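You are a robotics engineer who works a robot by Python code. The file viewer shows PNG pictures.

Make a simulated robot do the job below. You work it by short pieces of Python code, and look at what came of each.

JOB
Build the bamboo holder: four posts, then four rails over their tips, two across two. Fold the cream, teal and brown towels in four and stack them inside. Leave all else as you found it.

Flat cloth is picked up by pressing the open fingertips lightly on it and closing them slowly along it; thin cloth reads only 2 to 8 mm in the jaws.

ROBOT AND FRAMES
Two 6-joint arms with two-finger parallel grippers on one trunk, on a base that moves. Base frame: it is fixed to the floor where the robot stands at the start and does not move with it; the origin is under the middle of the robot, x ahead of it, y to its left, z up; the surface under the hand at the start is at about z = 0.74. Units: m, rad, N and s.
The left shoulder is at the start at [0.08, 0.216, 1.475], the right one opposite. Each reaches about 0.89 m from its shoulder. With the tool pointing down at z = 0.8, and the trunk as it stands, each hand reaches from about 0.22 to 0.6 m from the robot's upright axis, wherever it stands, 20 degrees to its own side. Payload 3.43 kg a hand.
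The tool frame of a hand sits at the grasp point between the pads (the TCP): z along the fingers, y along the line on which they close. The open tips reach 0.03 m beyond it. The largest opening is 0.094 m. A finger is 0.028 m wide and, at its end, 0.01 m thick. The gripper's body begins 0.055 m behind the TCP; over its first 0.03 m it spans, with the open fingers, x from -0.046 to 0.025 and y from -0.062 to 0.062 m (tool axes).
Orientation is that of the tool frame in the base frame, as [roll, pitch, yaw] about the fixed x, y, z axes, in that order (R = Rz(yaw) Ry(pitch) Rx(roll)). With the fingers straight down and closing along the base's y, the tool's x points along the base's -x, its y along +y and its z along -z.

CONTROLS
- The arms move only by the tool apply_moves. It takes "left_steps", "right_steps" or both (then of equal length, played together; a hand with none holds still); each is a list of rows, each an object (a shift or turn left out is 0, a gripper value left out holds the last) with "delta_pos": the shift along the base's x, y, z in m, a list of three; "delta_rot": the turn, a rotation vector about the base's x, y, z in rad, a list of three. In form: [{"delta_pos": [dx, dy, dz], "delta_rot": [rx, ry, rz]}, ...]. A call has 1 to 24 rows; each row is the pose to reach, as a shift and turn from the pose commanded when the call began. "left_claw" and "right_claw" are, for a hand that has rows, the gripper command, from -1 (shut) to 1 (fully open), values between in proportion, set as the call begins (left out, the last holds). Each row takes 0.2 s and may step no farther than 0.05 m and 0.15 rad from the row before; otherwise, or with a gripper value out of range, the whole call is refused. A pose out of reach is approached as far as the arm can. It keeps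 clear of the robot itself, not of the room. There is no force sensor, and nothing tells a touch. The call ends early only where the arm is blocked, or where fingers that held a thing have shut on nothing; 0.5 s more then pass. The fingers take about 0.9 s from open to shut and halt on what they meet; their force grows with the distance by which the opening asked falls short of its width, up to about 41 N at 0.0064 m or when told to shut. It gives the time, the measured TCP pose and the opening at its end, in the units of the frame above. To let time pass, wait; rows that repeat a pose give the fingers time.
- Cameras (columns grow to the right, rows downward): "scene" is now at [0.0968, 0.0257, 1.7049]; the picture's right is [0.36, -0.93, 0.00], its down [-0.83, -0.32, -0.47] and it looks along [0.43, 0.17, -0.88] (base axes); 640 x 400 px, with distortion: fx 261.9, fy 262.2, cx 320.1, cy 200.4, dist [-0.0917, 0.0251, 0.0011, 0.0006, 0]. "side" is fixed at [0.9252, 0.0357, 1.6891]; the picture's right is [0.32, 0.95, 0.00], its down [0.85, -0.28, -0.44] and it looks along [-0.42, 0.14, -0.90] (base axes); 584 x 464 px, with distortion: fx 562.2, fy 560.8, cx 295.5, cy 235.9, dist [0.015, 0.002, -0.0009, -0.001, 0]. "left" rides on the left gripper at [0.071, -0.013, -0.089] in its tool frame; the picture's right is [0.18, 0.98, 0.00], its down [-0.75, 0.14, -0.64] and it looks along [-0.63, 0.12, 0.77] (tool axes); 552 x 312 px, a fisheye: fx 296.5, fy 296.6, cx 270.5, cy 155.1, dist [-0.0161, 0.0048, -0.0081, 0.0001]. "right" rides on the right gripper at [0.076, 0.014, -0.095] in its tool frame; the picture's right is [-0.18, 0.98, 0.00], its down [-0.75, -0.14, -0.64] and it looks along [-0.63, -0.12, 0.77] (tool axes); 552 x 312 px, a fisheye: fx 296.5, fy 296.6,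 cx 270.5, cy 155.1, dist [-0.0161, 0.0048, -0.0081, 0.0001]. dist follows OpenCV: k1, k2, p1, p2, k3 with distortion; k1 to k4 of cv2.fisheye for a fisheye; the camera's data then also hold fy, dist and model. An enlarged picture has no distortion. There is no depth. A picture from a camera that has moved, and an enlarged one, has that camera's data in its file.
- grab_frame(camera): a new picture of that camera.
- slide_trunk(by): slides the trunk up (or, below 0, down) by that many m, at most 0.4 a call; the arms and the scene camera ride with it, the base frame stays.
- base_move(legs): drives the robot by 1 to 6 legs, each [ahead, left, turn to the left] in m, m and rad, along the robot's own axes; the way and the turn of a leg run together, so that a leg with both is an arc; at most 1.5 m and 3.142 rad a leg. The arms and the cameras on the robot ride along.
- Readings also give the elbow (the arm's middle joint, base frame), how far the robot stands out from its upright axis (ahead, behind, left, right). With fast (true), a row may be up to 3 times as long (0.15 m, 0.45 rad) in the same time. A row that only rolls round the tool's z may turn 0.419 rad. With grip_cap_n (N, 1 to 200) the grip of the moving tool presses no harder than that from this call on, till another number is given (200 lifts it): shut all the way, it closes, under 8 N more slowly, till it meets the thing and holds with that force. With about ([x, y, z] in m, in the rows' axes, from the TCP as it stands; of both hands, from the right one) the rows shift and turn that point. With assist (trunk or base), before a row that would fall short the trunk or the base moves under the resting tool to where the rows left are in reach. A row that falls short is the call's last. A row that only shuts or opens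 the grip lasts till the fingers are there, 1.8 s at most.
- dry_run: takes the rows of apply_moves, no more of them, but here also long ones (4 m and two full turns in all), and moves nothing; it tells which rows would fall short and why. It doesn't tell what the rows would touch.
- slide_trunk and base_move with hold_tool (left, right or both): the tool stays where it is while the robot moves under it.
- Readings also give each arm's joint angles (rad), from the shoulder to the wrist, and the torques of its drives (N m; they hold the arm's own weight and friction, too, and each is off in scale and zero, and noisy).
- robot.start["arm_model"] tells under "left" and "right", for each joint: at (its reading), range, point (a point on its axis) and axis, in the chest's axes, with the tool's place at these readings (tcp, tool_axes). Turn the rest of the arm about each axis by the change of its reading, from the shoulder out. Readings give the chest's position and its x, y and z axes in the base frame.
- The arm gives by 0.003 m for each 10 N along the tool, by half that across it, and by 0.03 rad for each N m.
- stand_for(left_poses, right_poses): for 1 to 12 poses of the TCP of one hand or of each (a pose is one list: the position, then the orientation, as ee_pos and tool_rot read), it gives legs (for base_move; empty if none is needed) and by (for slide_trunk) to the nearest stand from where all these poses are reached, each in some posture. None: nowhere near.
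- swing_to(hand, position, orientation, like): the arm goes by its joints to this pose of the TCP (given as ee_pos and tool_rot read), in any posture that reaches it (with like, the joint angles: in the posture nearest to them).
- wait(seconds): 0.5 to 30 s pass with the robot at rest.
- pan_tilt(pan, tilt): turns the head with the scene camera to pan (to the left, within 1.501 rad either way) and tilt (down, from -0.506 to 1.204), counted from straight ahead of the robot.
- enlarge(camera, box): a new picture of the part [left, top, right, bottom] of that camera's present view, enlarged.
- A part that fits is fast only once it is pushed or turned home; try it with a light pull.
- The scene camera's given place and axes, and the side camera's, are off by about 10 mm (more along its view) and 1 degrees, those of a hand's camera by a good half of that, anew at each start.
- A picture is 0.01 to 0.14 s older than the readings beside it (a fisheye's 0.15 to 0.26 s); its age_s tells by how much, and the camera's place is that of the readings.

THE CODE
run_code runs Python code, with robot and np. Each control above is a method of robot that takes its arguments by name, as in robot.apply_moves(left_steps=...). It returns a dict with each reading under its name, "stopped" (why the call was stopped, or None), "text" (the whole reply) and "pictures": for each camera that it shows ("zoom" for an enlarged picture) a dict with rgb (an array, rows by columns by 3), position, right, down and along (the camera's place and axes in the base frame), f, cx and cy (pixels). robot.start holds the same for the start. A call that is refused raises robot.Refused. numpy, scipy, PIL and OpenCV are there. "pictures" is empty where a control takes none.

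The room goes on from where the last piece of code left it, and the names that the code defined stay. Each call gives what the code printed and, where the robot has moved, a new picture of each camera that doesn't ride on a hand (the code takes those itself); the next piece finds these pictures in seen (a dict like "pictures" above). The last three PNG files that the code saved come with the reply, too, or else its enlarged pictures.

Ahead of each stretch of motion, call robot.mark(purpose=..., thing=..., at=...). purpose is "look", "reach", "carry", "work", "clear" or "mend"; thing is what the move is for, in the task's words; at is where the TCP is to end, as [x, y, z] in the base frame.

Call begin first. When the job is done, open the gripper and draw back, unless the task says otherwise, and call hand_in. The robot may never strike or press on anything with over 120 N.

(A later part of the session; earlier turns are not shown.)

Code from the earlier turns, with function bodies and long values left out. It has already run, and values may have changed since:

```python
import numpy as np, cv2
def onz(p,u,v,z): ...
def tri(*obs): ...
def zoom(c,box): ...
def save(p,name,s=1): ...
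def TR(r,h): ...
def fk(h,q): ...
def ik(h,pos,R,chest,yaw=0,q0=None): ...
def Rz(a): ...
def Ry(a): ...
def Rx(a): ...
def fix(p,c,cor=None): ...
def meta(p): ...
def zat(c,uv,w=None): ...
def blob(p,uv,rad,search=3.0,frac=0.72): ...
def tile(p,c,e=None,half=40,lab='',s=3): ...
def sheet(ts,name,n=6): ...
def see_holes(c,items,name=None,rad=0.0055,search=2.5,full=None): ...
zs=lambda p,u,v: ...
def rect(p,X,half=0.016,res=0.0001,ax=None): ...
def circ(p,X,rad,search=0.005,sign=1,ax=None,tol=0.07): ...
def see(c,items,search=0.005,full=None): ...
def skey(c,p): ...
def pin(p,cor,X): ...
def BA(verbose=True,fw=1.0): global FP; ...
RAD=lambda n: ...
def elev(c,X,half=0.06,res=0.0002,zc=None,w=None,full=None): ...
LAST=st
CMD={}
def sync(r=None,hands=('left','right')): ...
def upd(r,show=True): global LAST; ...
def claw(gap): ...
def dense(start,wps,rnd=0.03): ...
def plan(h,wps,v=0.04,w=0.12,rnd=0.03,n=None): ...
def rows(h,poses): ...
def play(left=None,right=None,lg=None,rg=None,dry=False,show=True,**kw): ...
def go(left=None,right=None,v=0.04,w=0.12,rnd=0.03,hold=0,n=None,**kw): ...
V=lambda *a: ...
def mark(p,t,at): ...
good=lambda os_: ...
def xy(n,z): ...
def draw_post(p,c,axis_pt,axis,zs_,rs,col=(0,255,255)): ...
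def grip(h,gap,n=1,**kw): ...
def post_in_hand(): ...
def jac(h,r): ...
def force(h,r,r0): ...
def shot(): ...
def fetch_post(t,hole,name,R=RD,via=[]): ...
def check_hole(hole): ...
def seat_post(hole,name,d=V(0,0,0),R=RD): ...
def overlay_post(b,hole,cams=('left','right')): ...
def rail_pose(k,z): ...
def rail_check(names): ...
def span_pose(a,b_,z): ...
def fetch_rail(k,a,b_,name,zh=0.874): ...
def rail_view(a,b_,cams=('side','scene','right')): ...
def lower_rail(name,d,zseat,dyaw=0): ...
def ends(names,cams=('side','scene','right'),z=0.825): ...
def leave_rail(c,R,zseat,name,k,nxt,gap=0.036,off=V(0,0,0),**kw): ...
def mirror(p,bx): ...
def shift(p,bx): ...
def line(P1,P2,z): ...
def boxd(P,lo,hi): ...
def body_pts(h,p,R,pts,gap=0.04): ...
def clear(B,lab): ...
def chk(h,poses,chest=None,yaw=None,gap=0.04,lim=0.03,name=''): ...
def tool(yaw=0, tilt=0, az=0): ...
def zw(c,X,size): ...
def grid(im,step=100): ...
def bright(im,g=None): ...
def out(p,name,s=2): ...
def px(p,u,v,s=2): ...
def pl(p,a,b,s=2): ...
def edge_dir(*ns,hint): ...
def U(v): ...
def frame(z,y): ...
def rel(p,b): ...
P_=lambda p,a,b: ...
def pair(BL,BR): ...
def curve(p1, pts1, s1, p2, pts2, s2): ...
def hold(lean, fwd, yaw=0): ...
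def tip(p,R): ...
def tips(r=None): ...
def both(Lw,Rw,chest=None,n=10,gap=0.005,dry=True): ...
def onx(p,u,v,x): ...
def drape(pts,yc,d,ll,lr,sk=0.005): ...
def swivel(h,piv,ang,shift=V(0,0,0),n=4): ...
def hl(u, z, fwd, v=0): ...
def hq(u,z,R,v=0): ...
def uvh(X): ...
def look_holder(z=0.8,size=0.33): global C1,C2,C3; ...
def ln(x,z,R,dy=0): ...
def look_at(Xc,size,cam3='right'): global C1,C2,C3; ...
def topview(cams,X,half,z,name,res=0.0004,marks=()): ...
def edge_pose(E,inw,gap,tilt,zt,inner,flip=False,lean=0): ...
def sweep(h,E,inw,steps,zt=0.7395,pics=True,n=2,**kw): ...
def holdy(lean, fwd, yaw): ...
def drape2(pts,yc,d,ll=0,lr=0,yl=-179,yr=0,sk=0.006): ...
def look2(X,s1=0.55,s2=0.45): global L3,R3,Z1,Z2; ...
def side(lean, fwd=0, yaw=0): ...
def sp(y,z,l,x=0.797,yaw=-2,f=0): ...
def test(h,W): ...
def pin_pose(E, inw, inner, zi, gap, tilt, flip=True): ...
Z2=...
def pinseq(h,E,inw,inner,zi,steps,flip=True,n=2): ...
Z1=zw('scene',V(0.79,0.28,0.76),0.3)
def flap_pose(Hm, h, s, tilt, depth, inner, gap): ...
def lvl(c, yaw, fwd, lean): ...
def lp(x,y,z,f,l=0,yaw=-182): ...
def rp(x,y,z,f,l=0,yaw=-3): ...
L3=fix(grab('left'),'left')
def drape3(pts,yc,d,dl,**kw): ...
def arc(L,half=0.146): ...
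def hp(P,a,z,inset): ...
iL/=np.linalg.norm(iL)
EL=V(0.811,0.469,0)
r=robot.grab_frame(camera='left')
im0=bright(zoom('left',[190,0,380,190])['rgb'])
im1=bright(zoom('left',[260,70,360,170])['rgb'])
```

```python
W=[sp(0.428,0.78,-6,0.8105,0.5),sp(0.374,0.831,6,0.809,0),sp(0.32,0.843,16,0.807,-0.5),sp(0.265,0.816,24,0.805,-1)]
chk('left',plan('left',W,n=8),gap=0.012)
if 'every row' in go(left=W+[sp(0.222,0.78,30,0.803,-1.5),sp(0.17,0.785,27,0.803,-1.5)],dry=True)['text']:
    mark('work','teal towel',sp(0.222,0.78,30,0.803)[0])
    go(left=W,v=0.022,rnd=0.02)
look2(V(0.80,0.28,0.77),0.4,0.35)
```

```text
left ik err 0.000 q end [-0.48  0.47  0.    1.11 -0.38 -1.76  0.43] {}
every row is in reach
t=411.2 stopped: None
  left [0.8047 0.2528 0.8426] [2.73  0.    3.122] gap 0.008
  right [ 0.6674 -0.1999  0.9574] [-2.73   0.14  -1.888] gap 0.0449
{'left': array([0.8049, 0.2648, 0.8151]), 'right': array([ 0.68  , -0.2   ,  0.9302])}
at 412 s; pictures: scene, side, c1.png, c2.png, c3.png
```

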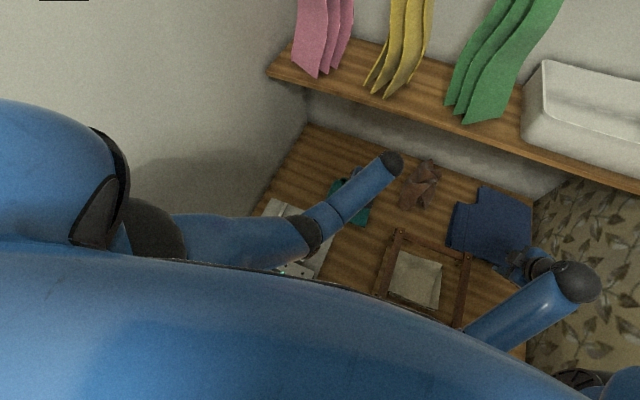

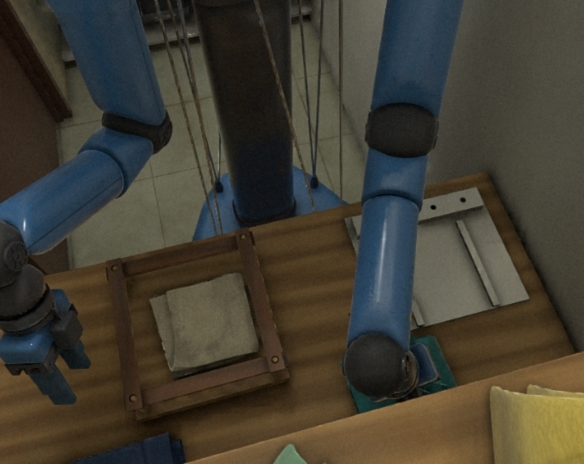

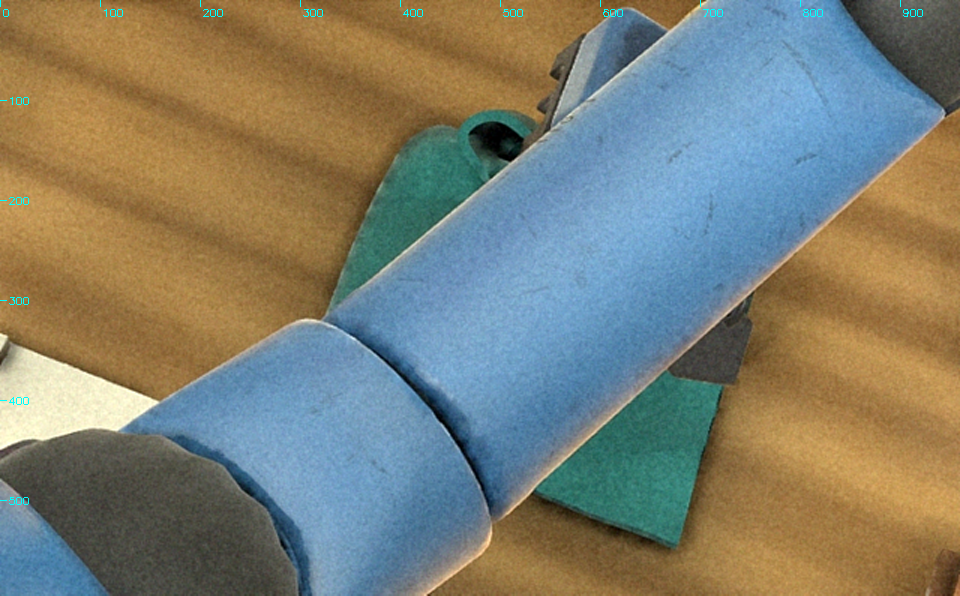

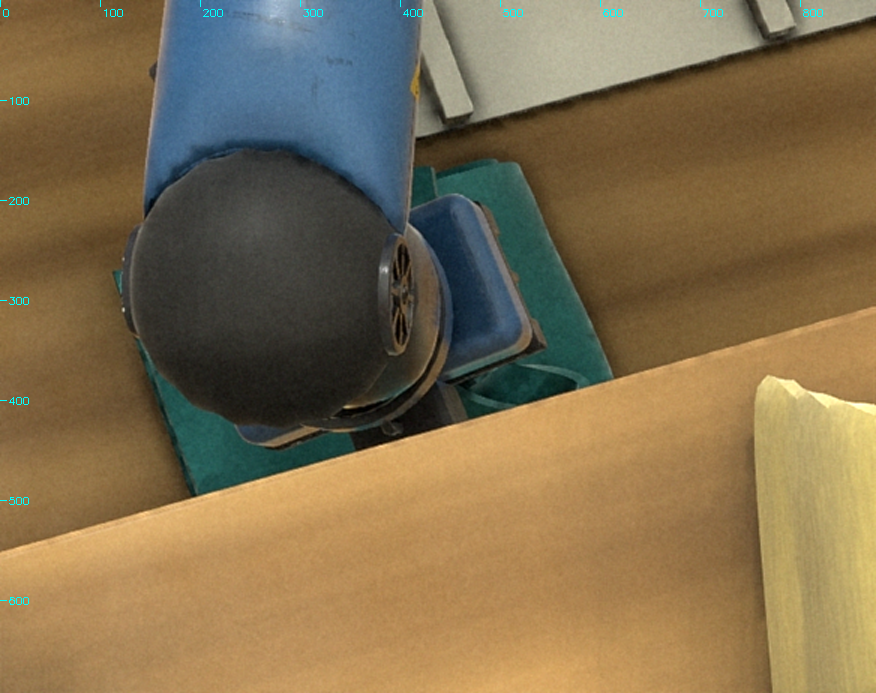

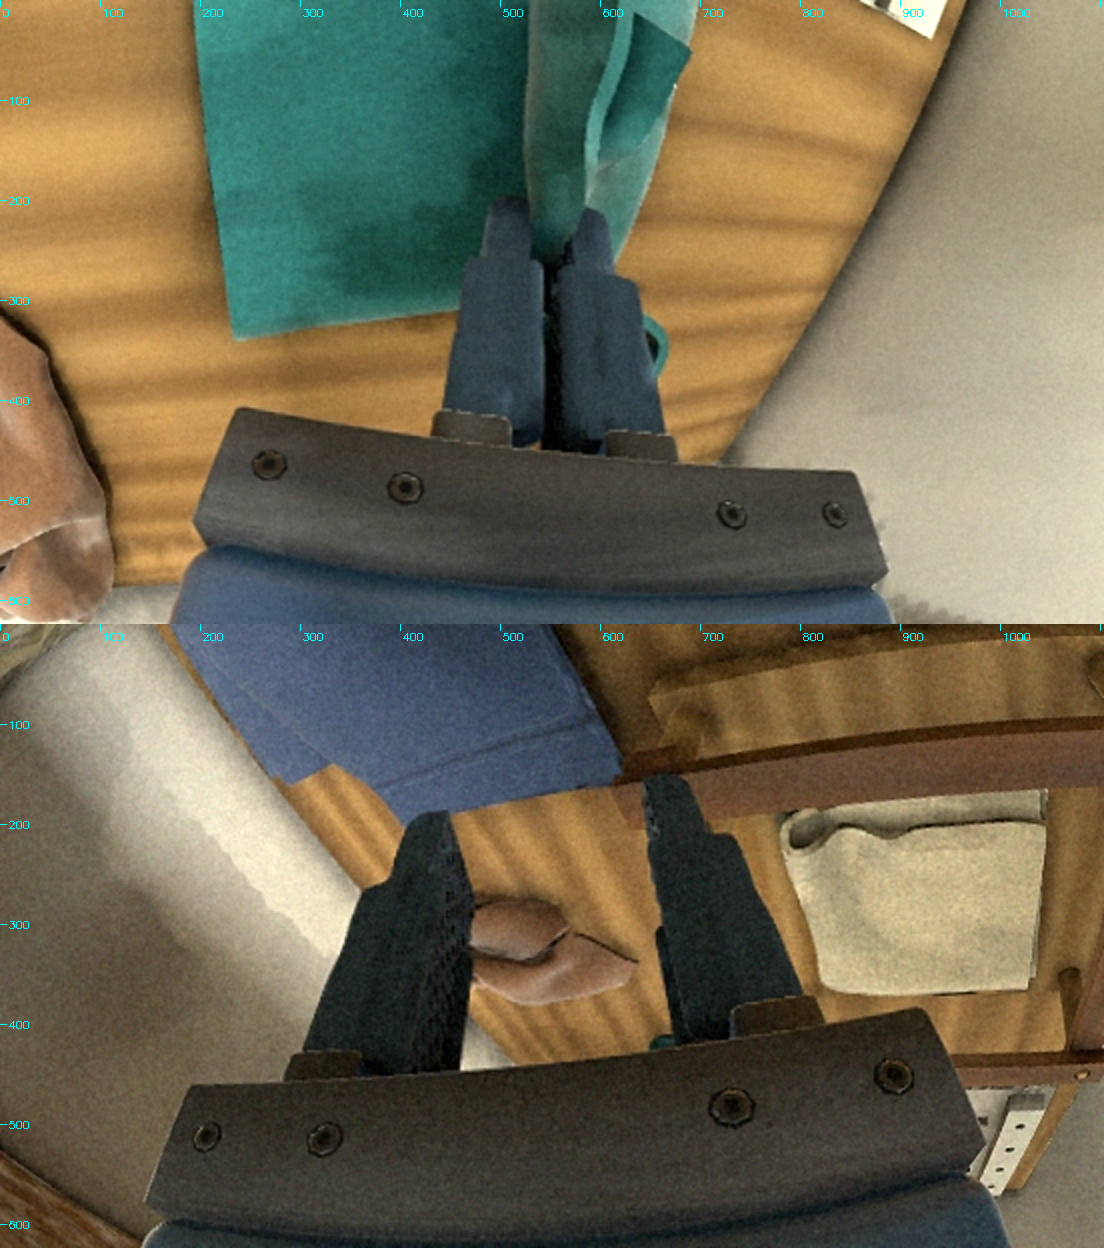

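```python
print('A',onz(*px(Z1,676,546,1.5),0.745),onz(*px(Z2,112,272,1.5),0.747),'FR',onz(*px(L3,234,338),0.755),'edge',onz(*px(L3,205,150),0.749))
go(left=[sp(0.240,0.796,28,0.804,-1.3),sp(0.221,0.778,30,0.803,-1.5)],v=0.022,rnd=0.02)
look2(V(0.80,0.25,0.77),0.4,0.35)
```

```text
A [0.7324 0.1745 0.745 ] [0.729  0.1748 0.747 ] FR [0.8747 0.1732 0.755 ] edge [0.7983 0.1744 0.749 ]
t=412.7 stopped: None
  left [0.8026 0.206  0.8032] [ 2.618 -0.004  3.115] gap 0.008
  right [ 0.6674 -0.1997  0.9575] [-2.73   0.14  -1.888] gap 0.0449
{'left': array([0.8029, 0.221 , 0.7772]), 'right': array([ 0.68  , -0.1998,  0.9303])}
at 413 s; pictures: scene, side, c1.png, c2.png, c3.png
```

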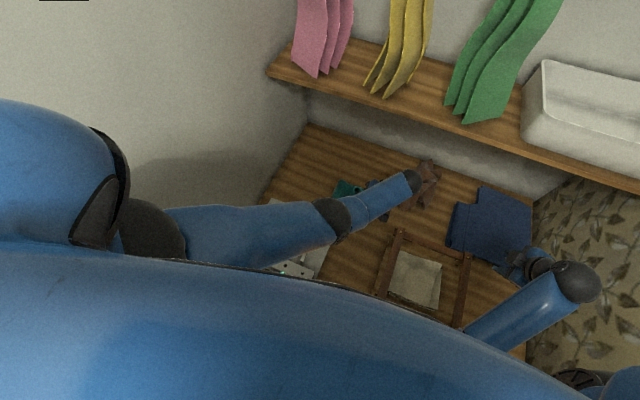

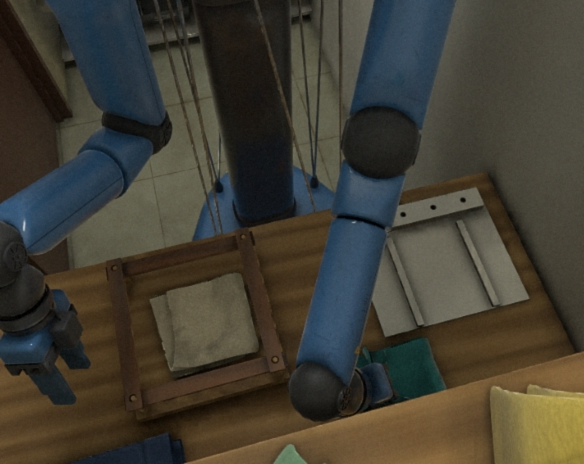

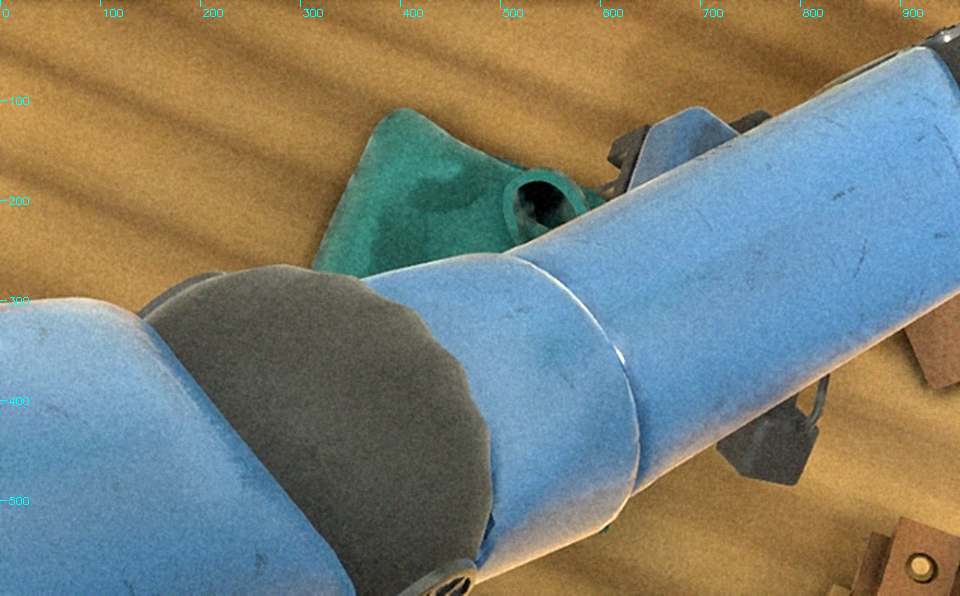

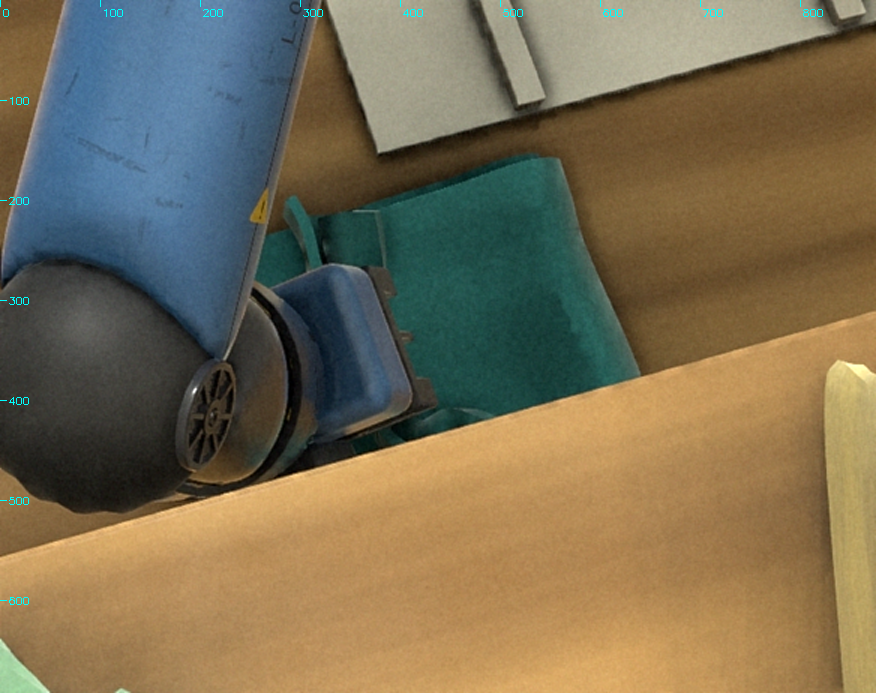

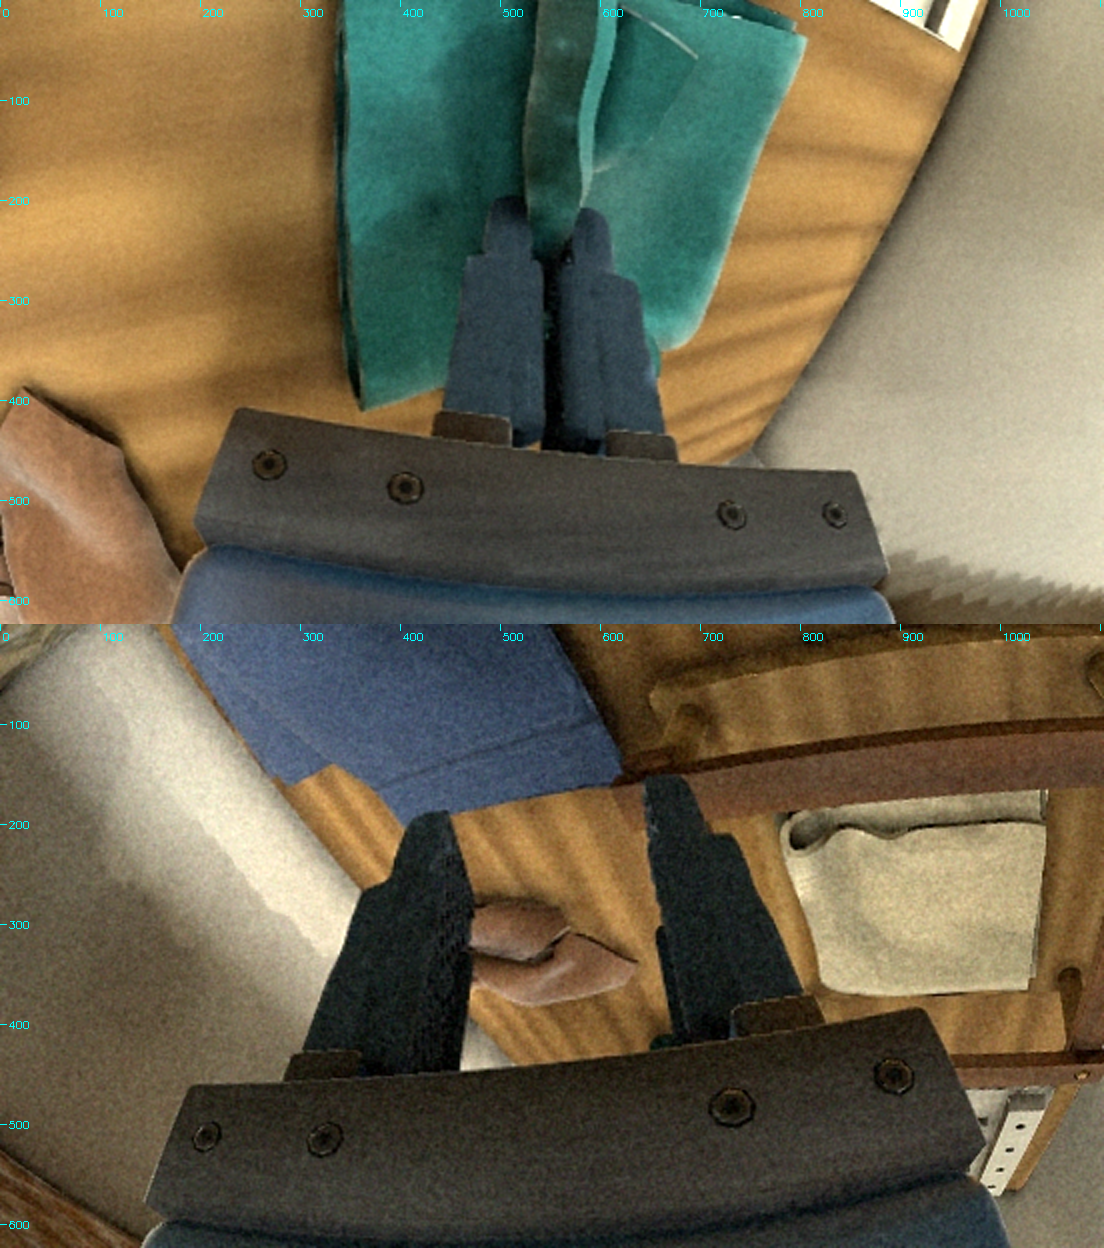

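```python
print('fold near',tri(px(Z2,559,159,1.5),px(L3,805,37)),'fold far',tri(px(Z1,395,109,1.5),px(L3,690,342)),onz(*px(Z2,639,376,1.5),0.755),onz(*px(L3,745,190),0.755))
print('right end',onz(*px(L3,337,200),0.745),onz(*px(L3,349,200),0.751),onz(*px(L3,363,408),0.755))
print('corner',tri(px(Z2,380,211,1.5),px(L3,697,55)))
```

```text
fold near (array([0.7413, 0.3273, 0.7607]), [0.0005, 0.0005]) fold far (array([0.8763, 0.3127, 0.7713]), [0.001, 0.001]) [0.8285 0.3229 0.755 ] [0.8103 0.3319 0.755 ]
right end [0.7977 0.1731 0.745 ] [0.7947 0.1751 0.751 ] [0.8747 0.1745 0.755 ]
corner (array([0.7439, 0.2454, 0.7884]), [0.0002, 0.0002])
at 413 s; pictures: none, as the robot has not moved
```

```python
W=[sp(0.205,0.781,30,0.803,-1.5),sp(0.178,0.790,27,0.803,-1.5),sp(0.175,0.812,20,0.803,-1.5),sp(0.24,0.86,3,0.805,-2)]
chk('left',plan('left',W,n=12),gap=0.03)
if 'every row' in go(left=W,dry=True)['text']:
    mark('clear','teal towel',W[-1][0])
    play(left=[CMD['left']]*2,lg=0.032,show=False)
    z0=bright(zoom('left',[190,0,380,190])['rgb'])
    go(left=W,v=0.022,rnd=0.012)
look2(V(0.80,0.25,0.76),0.35,0.3)
```

```text
left ik err 0.000 q end [-0.37  0.4   0.    1.42 -0.05 -1.84  0.33] {'shelf': (0.027, 'fore')}
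every row is in reach
t=416.0 stopped: None
  left [0.804  0.2381 0.8894] [3.089 0.004 3.112] gap 0.032
  right [ 0.6673 -0.1996  0.9576] [-2.73   0.14  -1.888] gap 0.0449
{'left': array([0.8042, 0.2397, 0.8594]), 'right': array([ 0.6799, -0.1997,  0.9304])}
at 416 s; pictures: scene, side, c1.png, c2.png, c3.png
```

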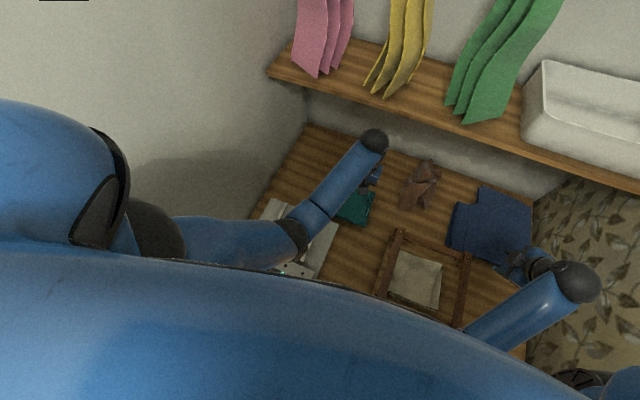

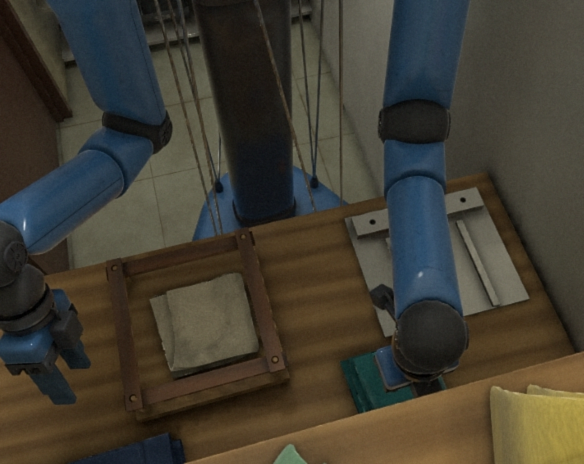

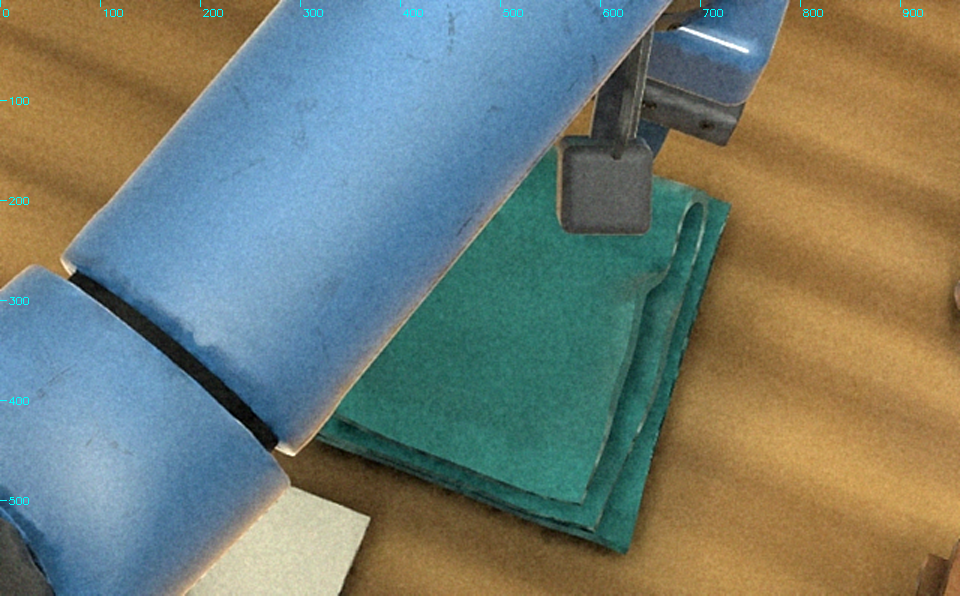

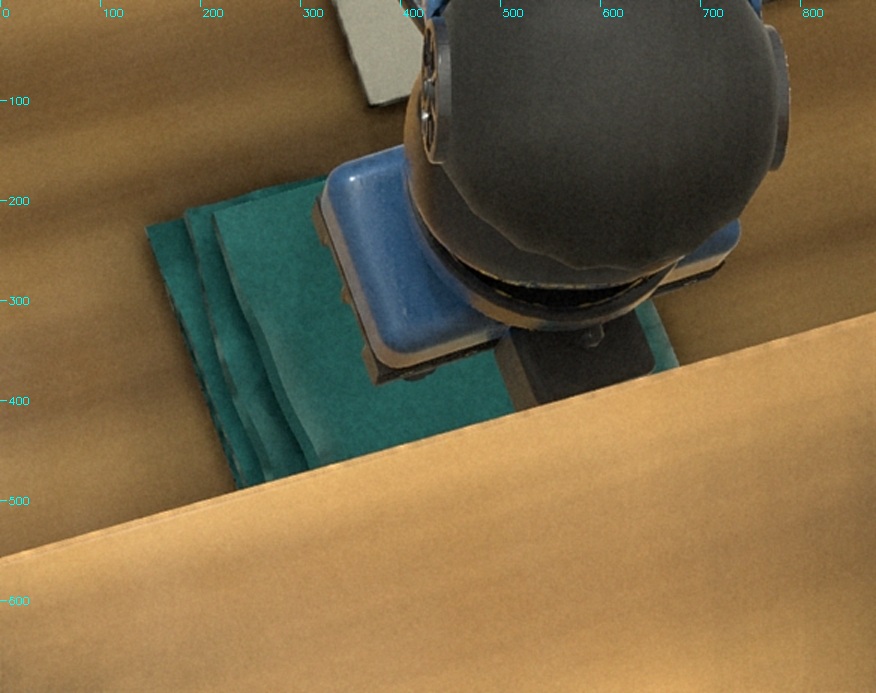

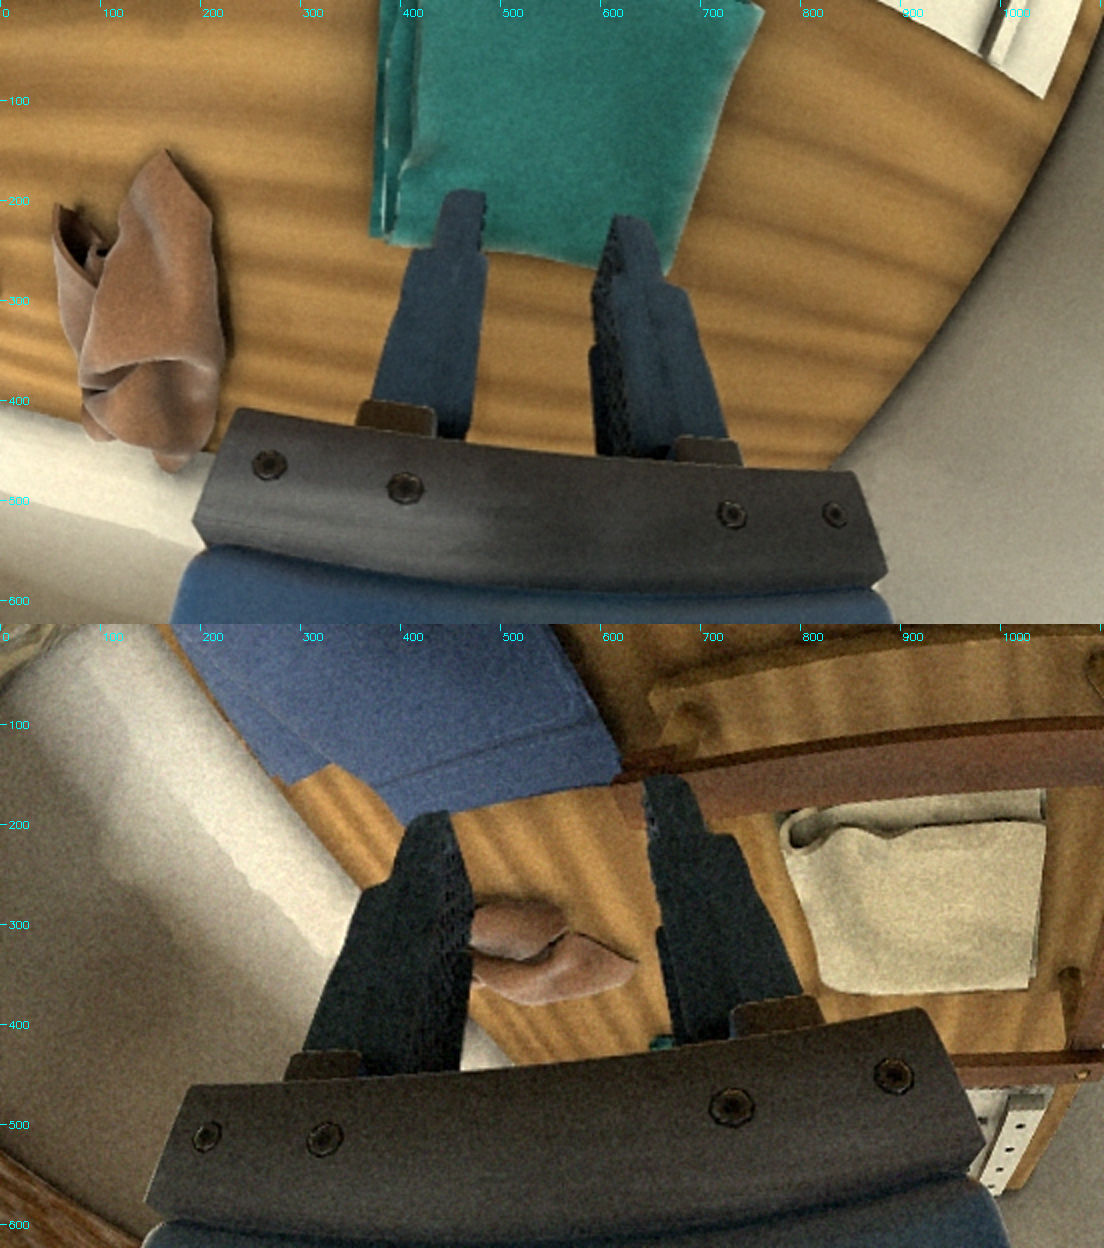

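```python
print('L1/2',tri(px(Z2,146,228,1.5),px(Z1,626,552,1.5)),'L3',tri(px(Z2,185,210,1.5),px(Z1,595,529,1.5)),'L4',tri(px(Z2,214,214,1.5),px(Z1,584,499,1.5)))
for uv in ((763,8),(735,75),(712,140),(690,210),(668,273)): print(uv,onz(*px(L3,*uv),0.752).round(4),onz(*px(L3,*uv),0.76).round(4))
BL1=fix(zoom('left',[10,60,190,240]),'left');out(BL1,'c1.png',1.8)
BS1=zw('scene',V(0.97,0.04,0.76),0.3);out(BS1,'c2.png',1.5)
BR1=fix(zoom('right',[220,110,340,230]),'right');out(BR1,'c3.png',1.8)
```

```text
L1/2 (array([0.7299, 0.1742, 0.7501]), [0.0004, 0.0004]) L3 (array([0.7303, 0.1872, 0.7598]), [0.0004, 0.0004]) L4 (array([0.7363, 0.1944, 0.7683]), [0.0005, 0.0005])
(763, 8) [0.7414 0.3292 0.752 ] [0.7405 0.3255 0.76  ]
(735, 75) [0.7743 0.3253 0.752 ] [0.7723 0.3218 0.76  ]
(712, 140) [0.8071 0.3239 0.752 ] [0.804  0.3204 0.76  ]
(690, 210) [0.8451 0.3241 0.752 ] [0.8408 0.3206 0.76  ]
(668, 273) [0.8838 0.3238 0.752 ] [0.8782 0.3203 0.76  ]
at 416 s; pictures: c1.png, c2.png, c3.png
```

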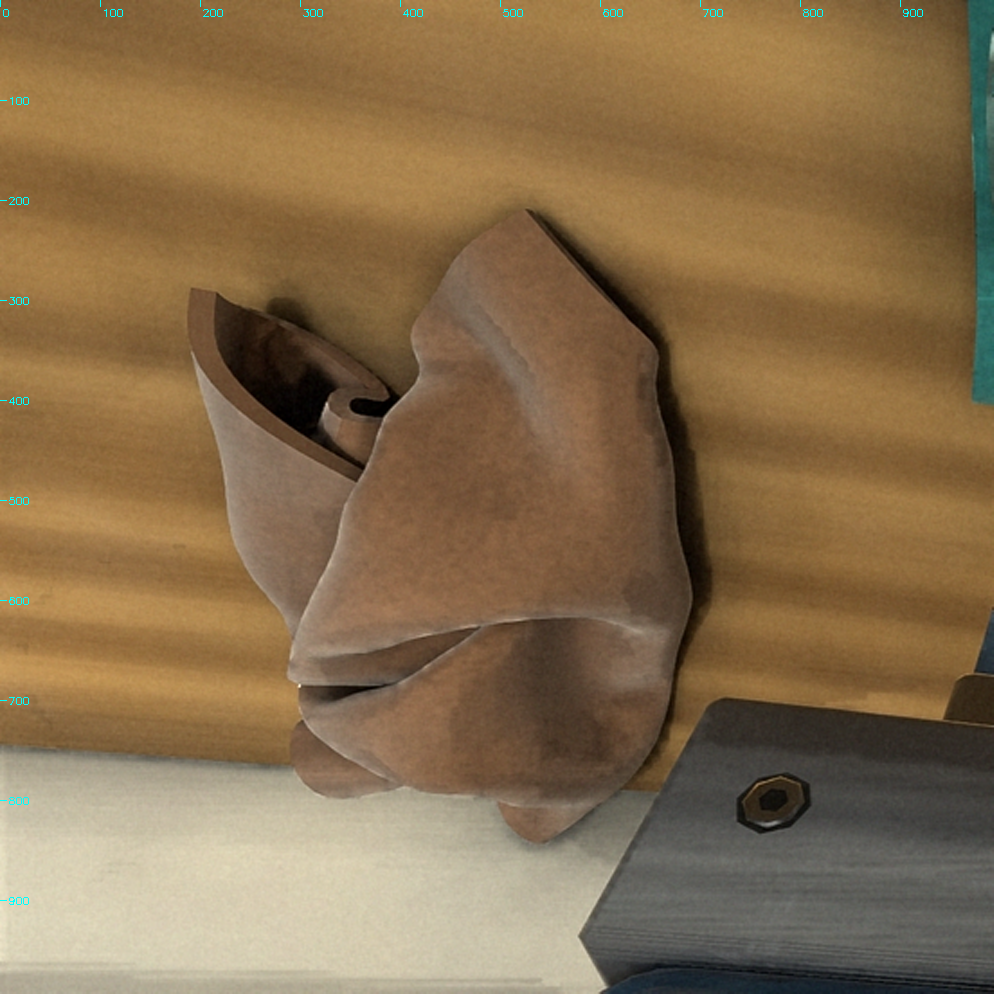

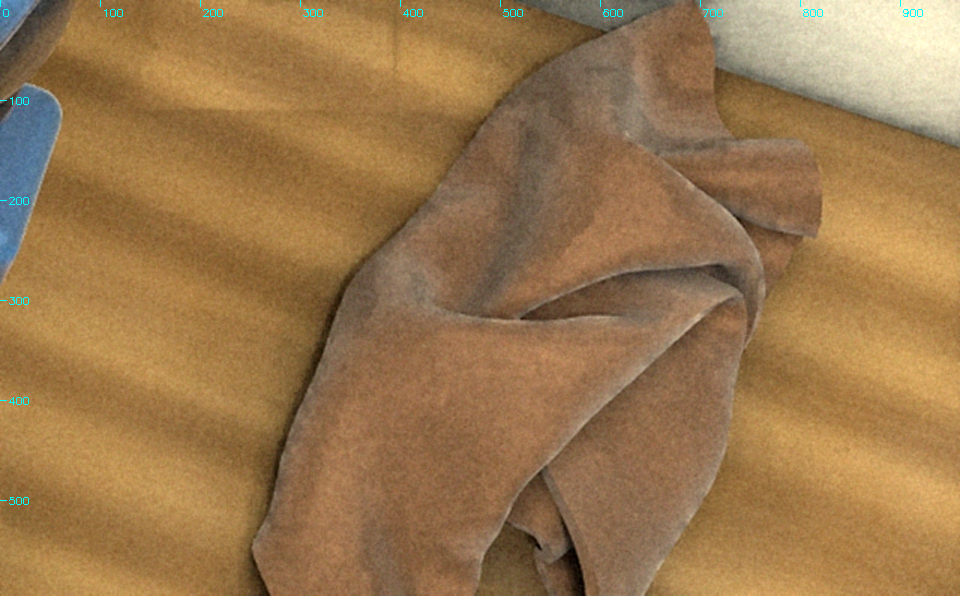

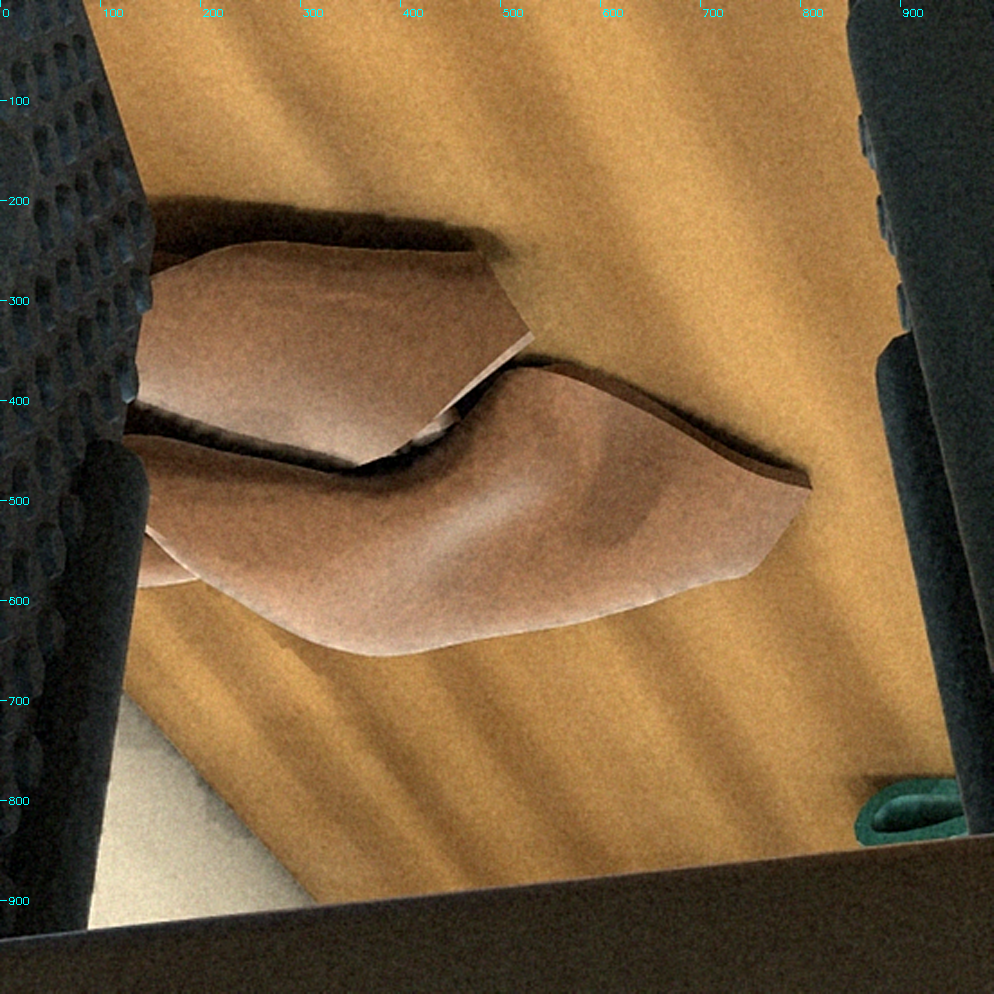

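```python
ES=V(0.805,0.3232,0);iS=U(V(-0.03,-1,0))
GS=pin_pose(ES,iS,0.043,0.7545,0.050,13)
W=[(GS[0]+V(0,0,0.035),GS[1]),GS]
chk('left',plan('left',W,n=8),gap=0.05)
if 'every row' in go(left=W,dry=True)['text']:
    mark('reach','teal towel',GS[0])
    go(left=W,v=0.025,rnd=0.02,lg=0.050,show=False);print(np.array(LAST['left_ee_pos'])-GS[0])
    im0=bright(zoom('left',[190,0,380,190])['rgb'])
    pinseq('left',ES,iS,0.043,0.7545,[(0.039,14),(0.034,-3)],n=3)
    save(im0,'c2.png')
```

```text
left ik err 0.000 q end [-0.1   0.32  0.    1.18  0.23 -1.48  0.06] {'table': (0.02, 'finger')}
every row is in reach
[-0.0006  0.0002 -0.0001]
0.039 0.0392 [-0.0002  0.0003  0.0002]
0.034 0.0341 [-0.0005  0.0007  0.0004]
at 420 s; pictures: scene, side, c3.png, c2.png
```

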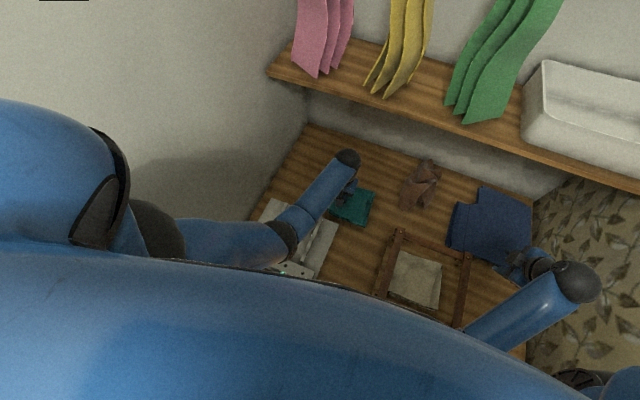

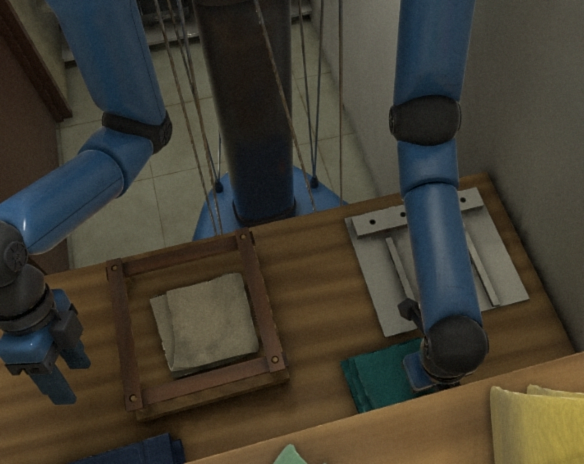

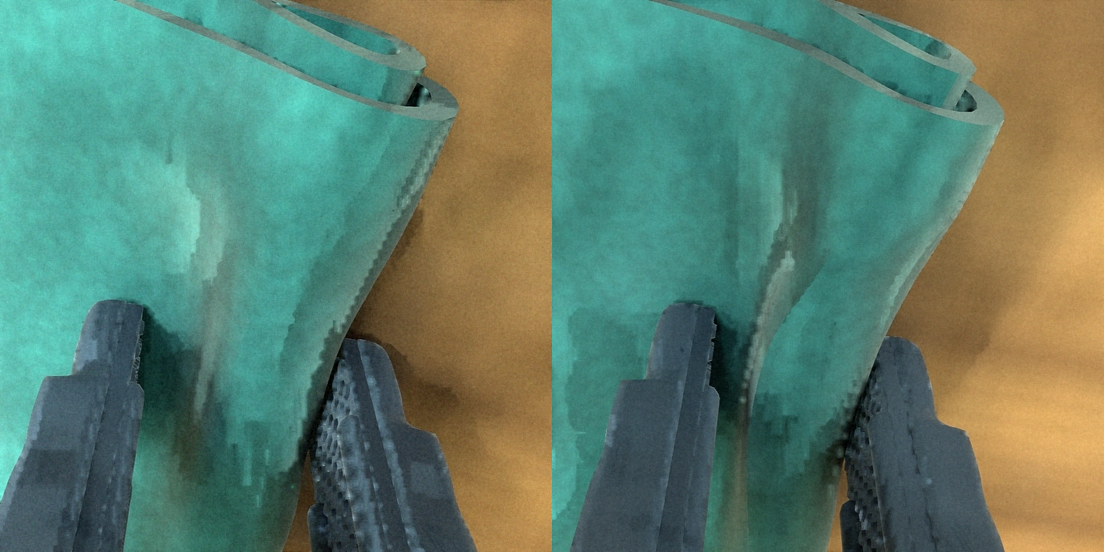

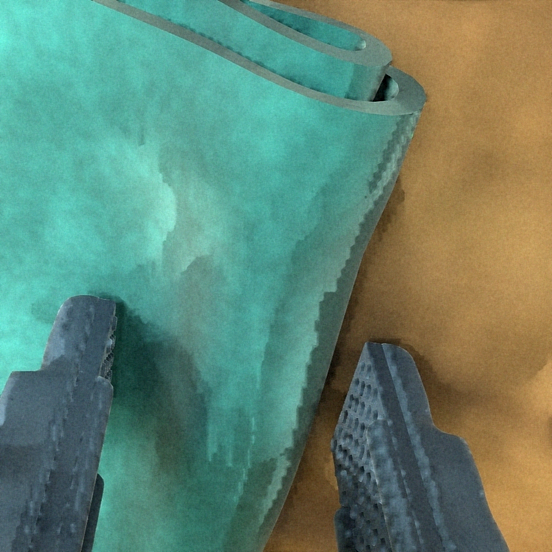

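```python
pinseq('left',ES,iS,0.043,0.7545,[(0.025,3),(0,12)],n=3)
Wp=[sp(0.268,0.81,-20,0.803),sp(0.235,0.89,-30,0.79)]
Wc=[sp(0.14,1.01,-32,0.72),sp(-0.01,1.01,-32,0.612),sp(-0.05,0.98,-31,0.602)]
Wd=[sp(-0.085,0.945,-35,0.598,-3),sp(-0.112,0.935,-37,0.596,-3),sp(-0.098,0.926,-36,0.596,-3),sp(-0.072,0.92,-34,0.596),sp(-0.05,0.909,-31,0.597),sp(-0.028,0.882,-27,0.598),sp(0.0,0.848,-18,0.6),sp(0.014,0.815,-8,0.602)]
test('left',Wp+Wc+Wd)
chk('left',plan('left',Wp+Wc+Wd,n=30),gap=0.012)
```

```text
0.025 0.0242 [-0.0002  0.0008 -0.    ]
0 0.0111 [0.0007 0.0016 0.0009]
left every row is in reach
 left ik err 0.000 q end [-0.95  0.25  0.    1.5   0.09 -1.64  0.93] {'holder': (0.021, 'finger')}
at 422 s; pictures: scene, side, c3.png
```

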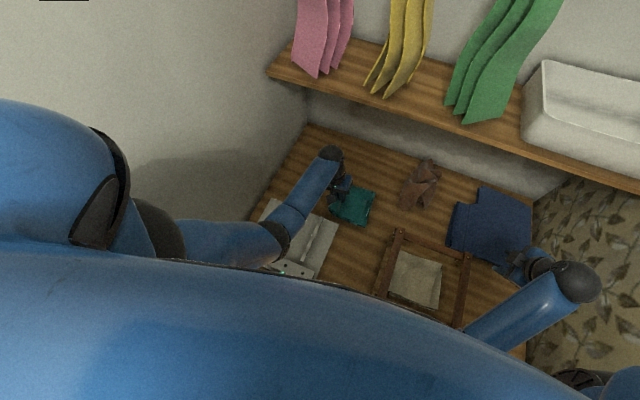

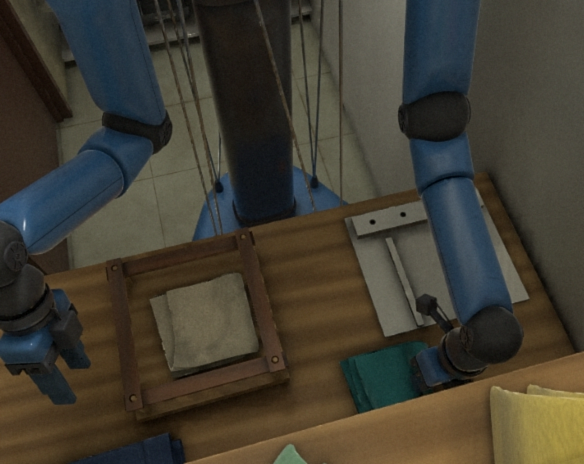

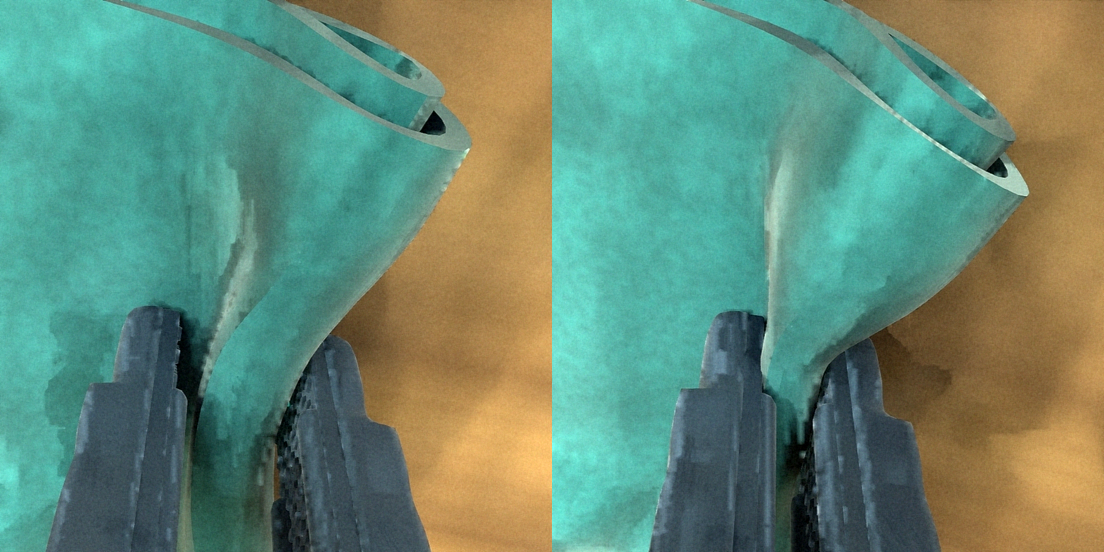

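```python
PL=plan('left',Wp+Wc+Wd,n=30)
pair(chk('left',PL,gap=0.012),chk('right',[CMD['right']]*30,gap=0.045))
mark('carry','teal towel',Wd[-1][0])
go(left=Wp+Wc,v=0.03,w=0.11,rnd=0.03)
look2(V(0.60,-0.03,0.85),0.45,0.4)
```

```text
left ik err 0.000 q end [-0.95  0.25  0.    1.5   0.09 -1.64  0.93] {'holder': (0.021, 'finger')}
 right ik err 0.000 q end [ 0.63 -0.08  0.    2.21  0.26 -1.77 -1.77] {}
  arms apart 0.018 at 21
t=426.4 stopped: None
  left [ 0.6025 -0.0344  1.0046] [-2.599 -0.004  3.112] gap 0.01
  right [ 0.6673 -0.1997  0.9575] [-2.73   0.14  -1.888] gap 0.0449
{'left': array([ 0.6019, -0.0499,  0.9789]), 'right': array([ 0.6799, -0.1998,  0.9303])}
at 427 s; pictures: scene, side, c1.png, c2.png, c3.png
```

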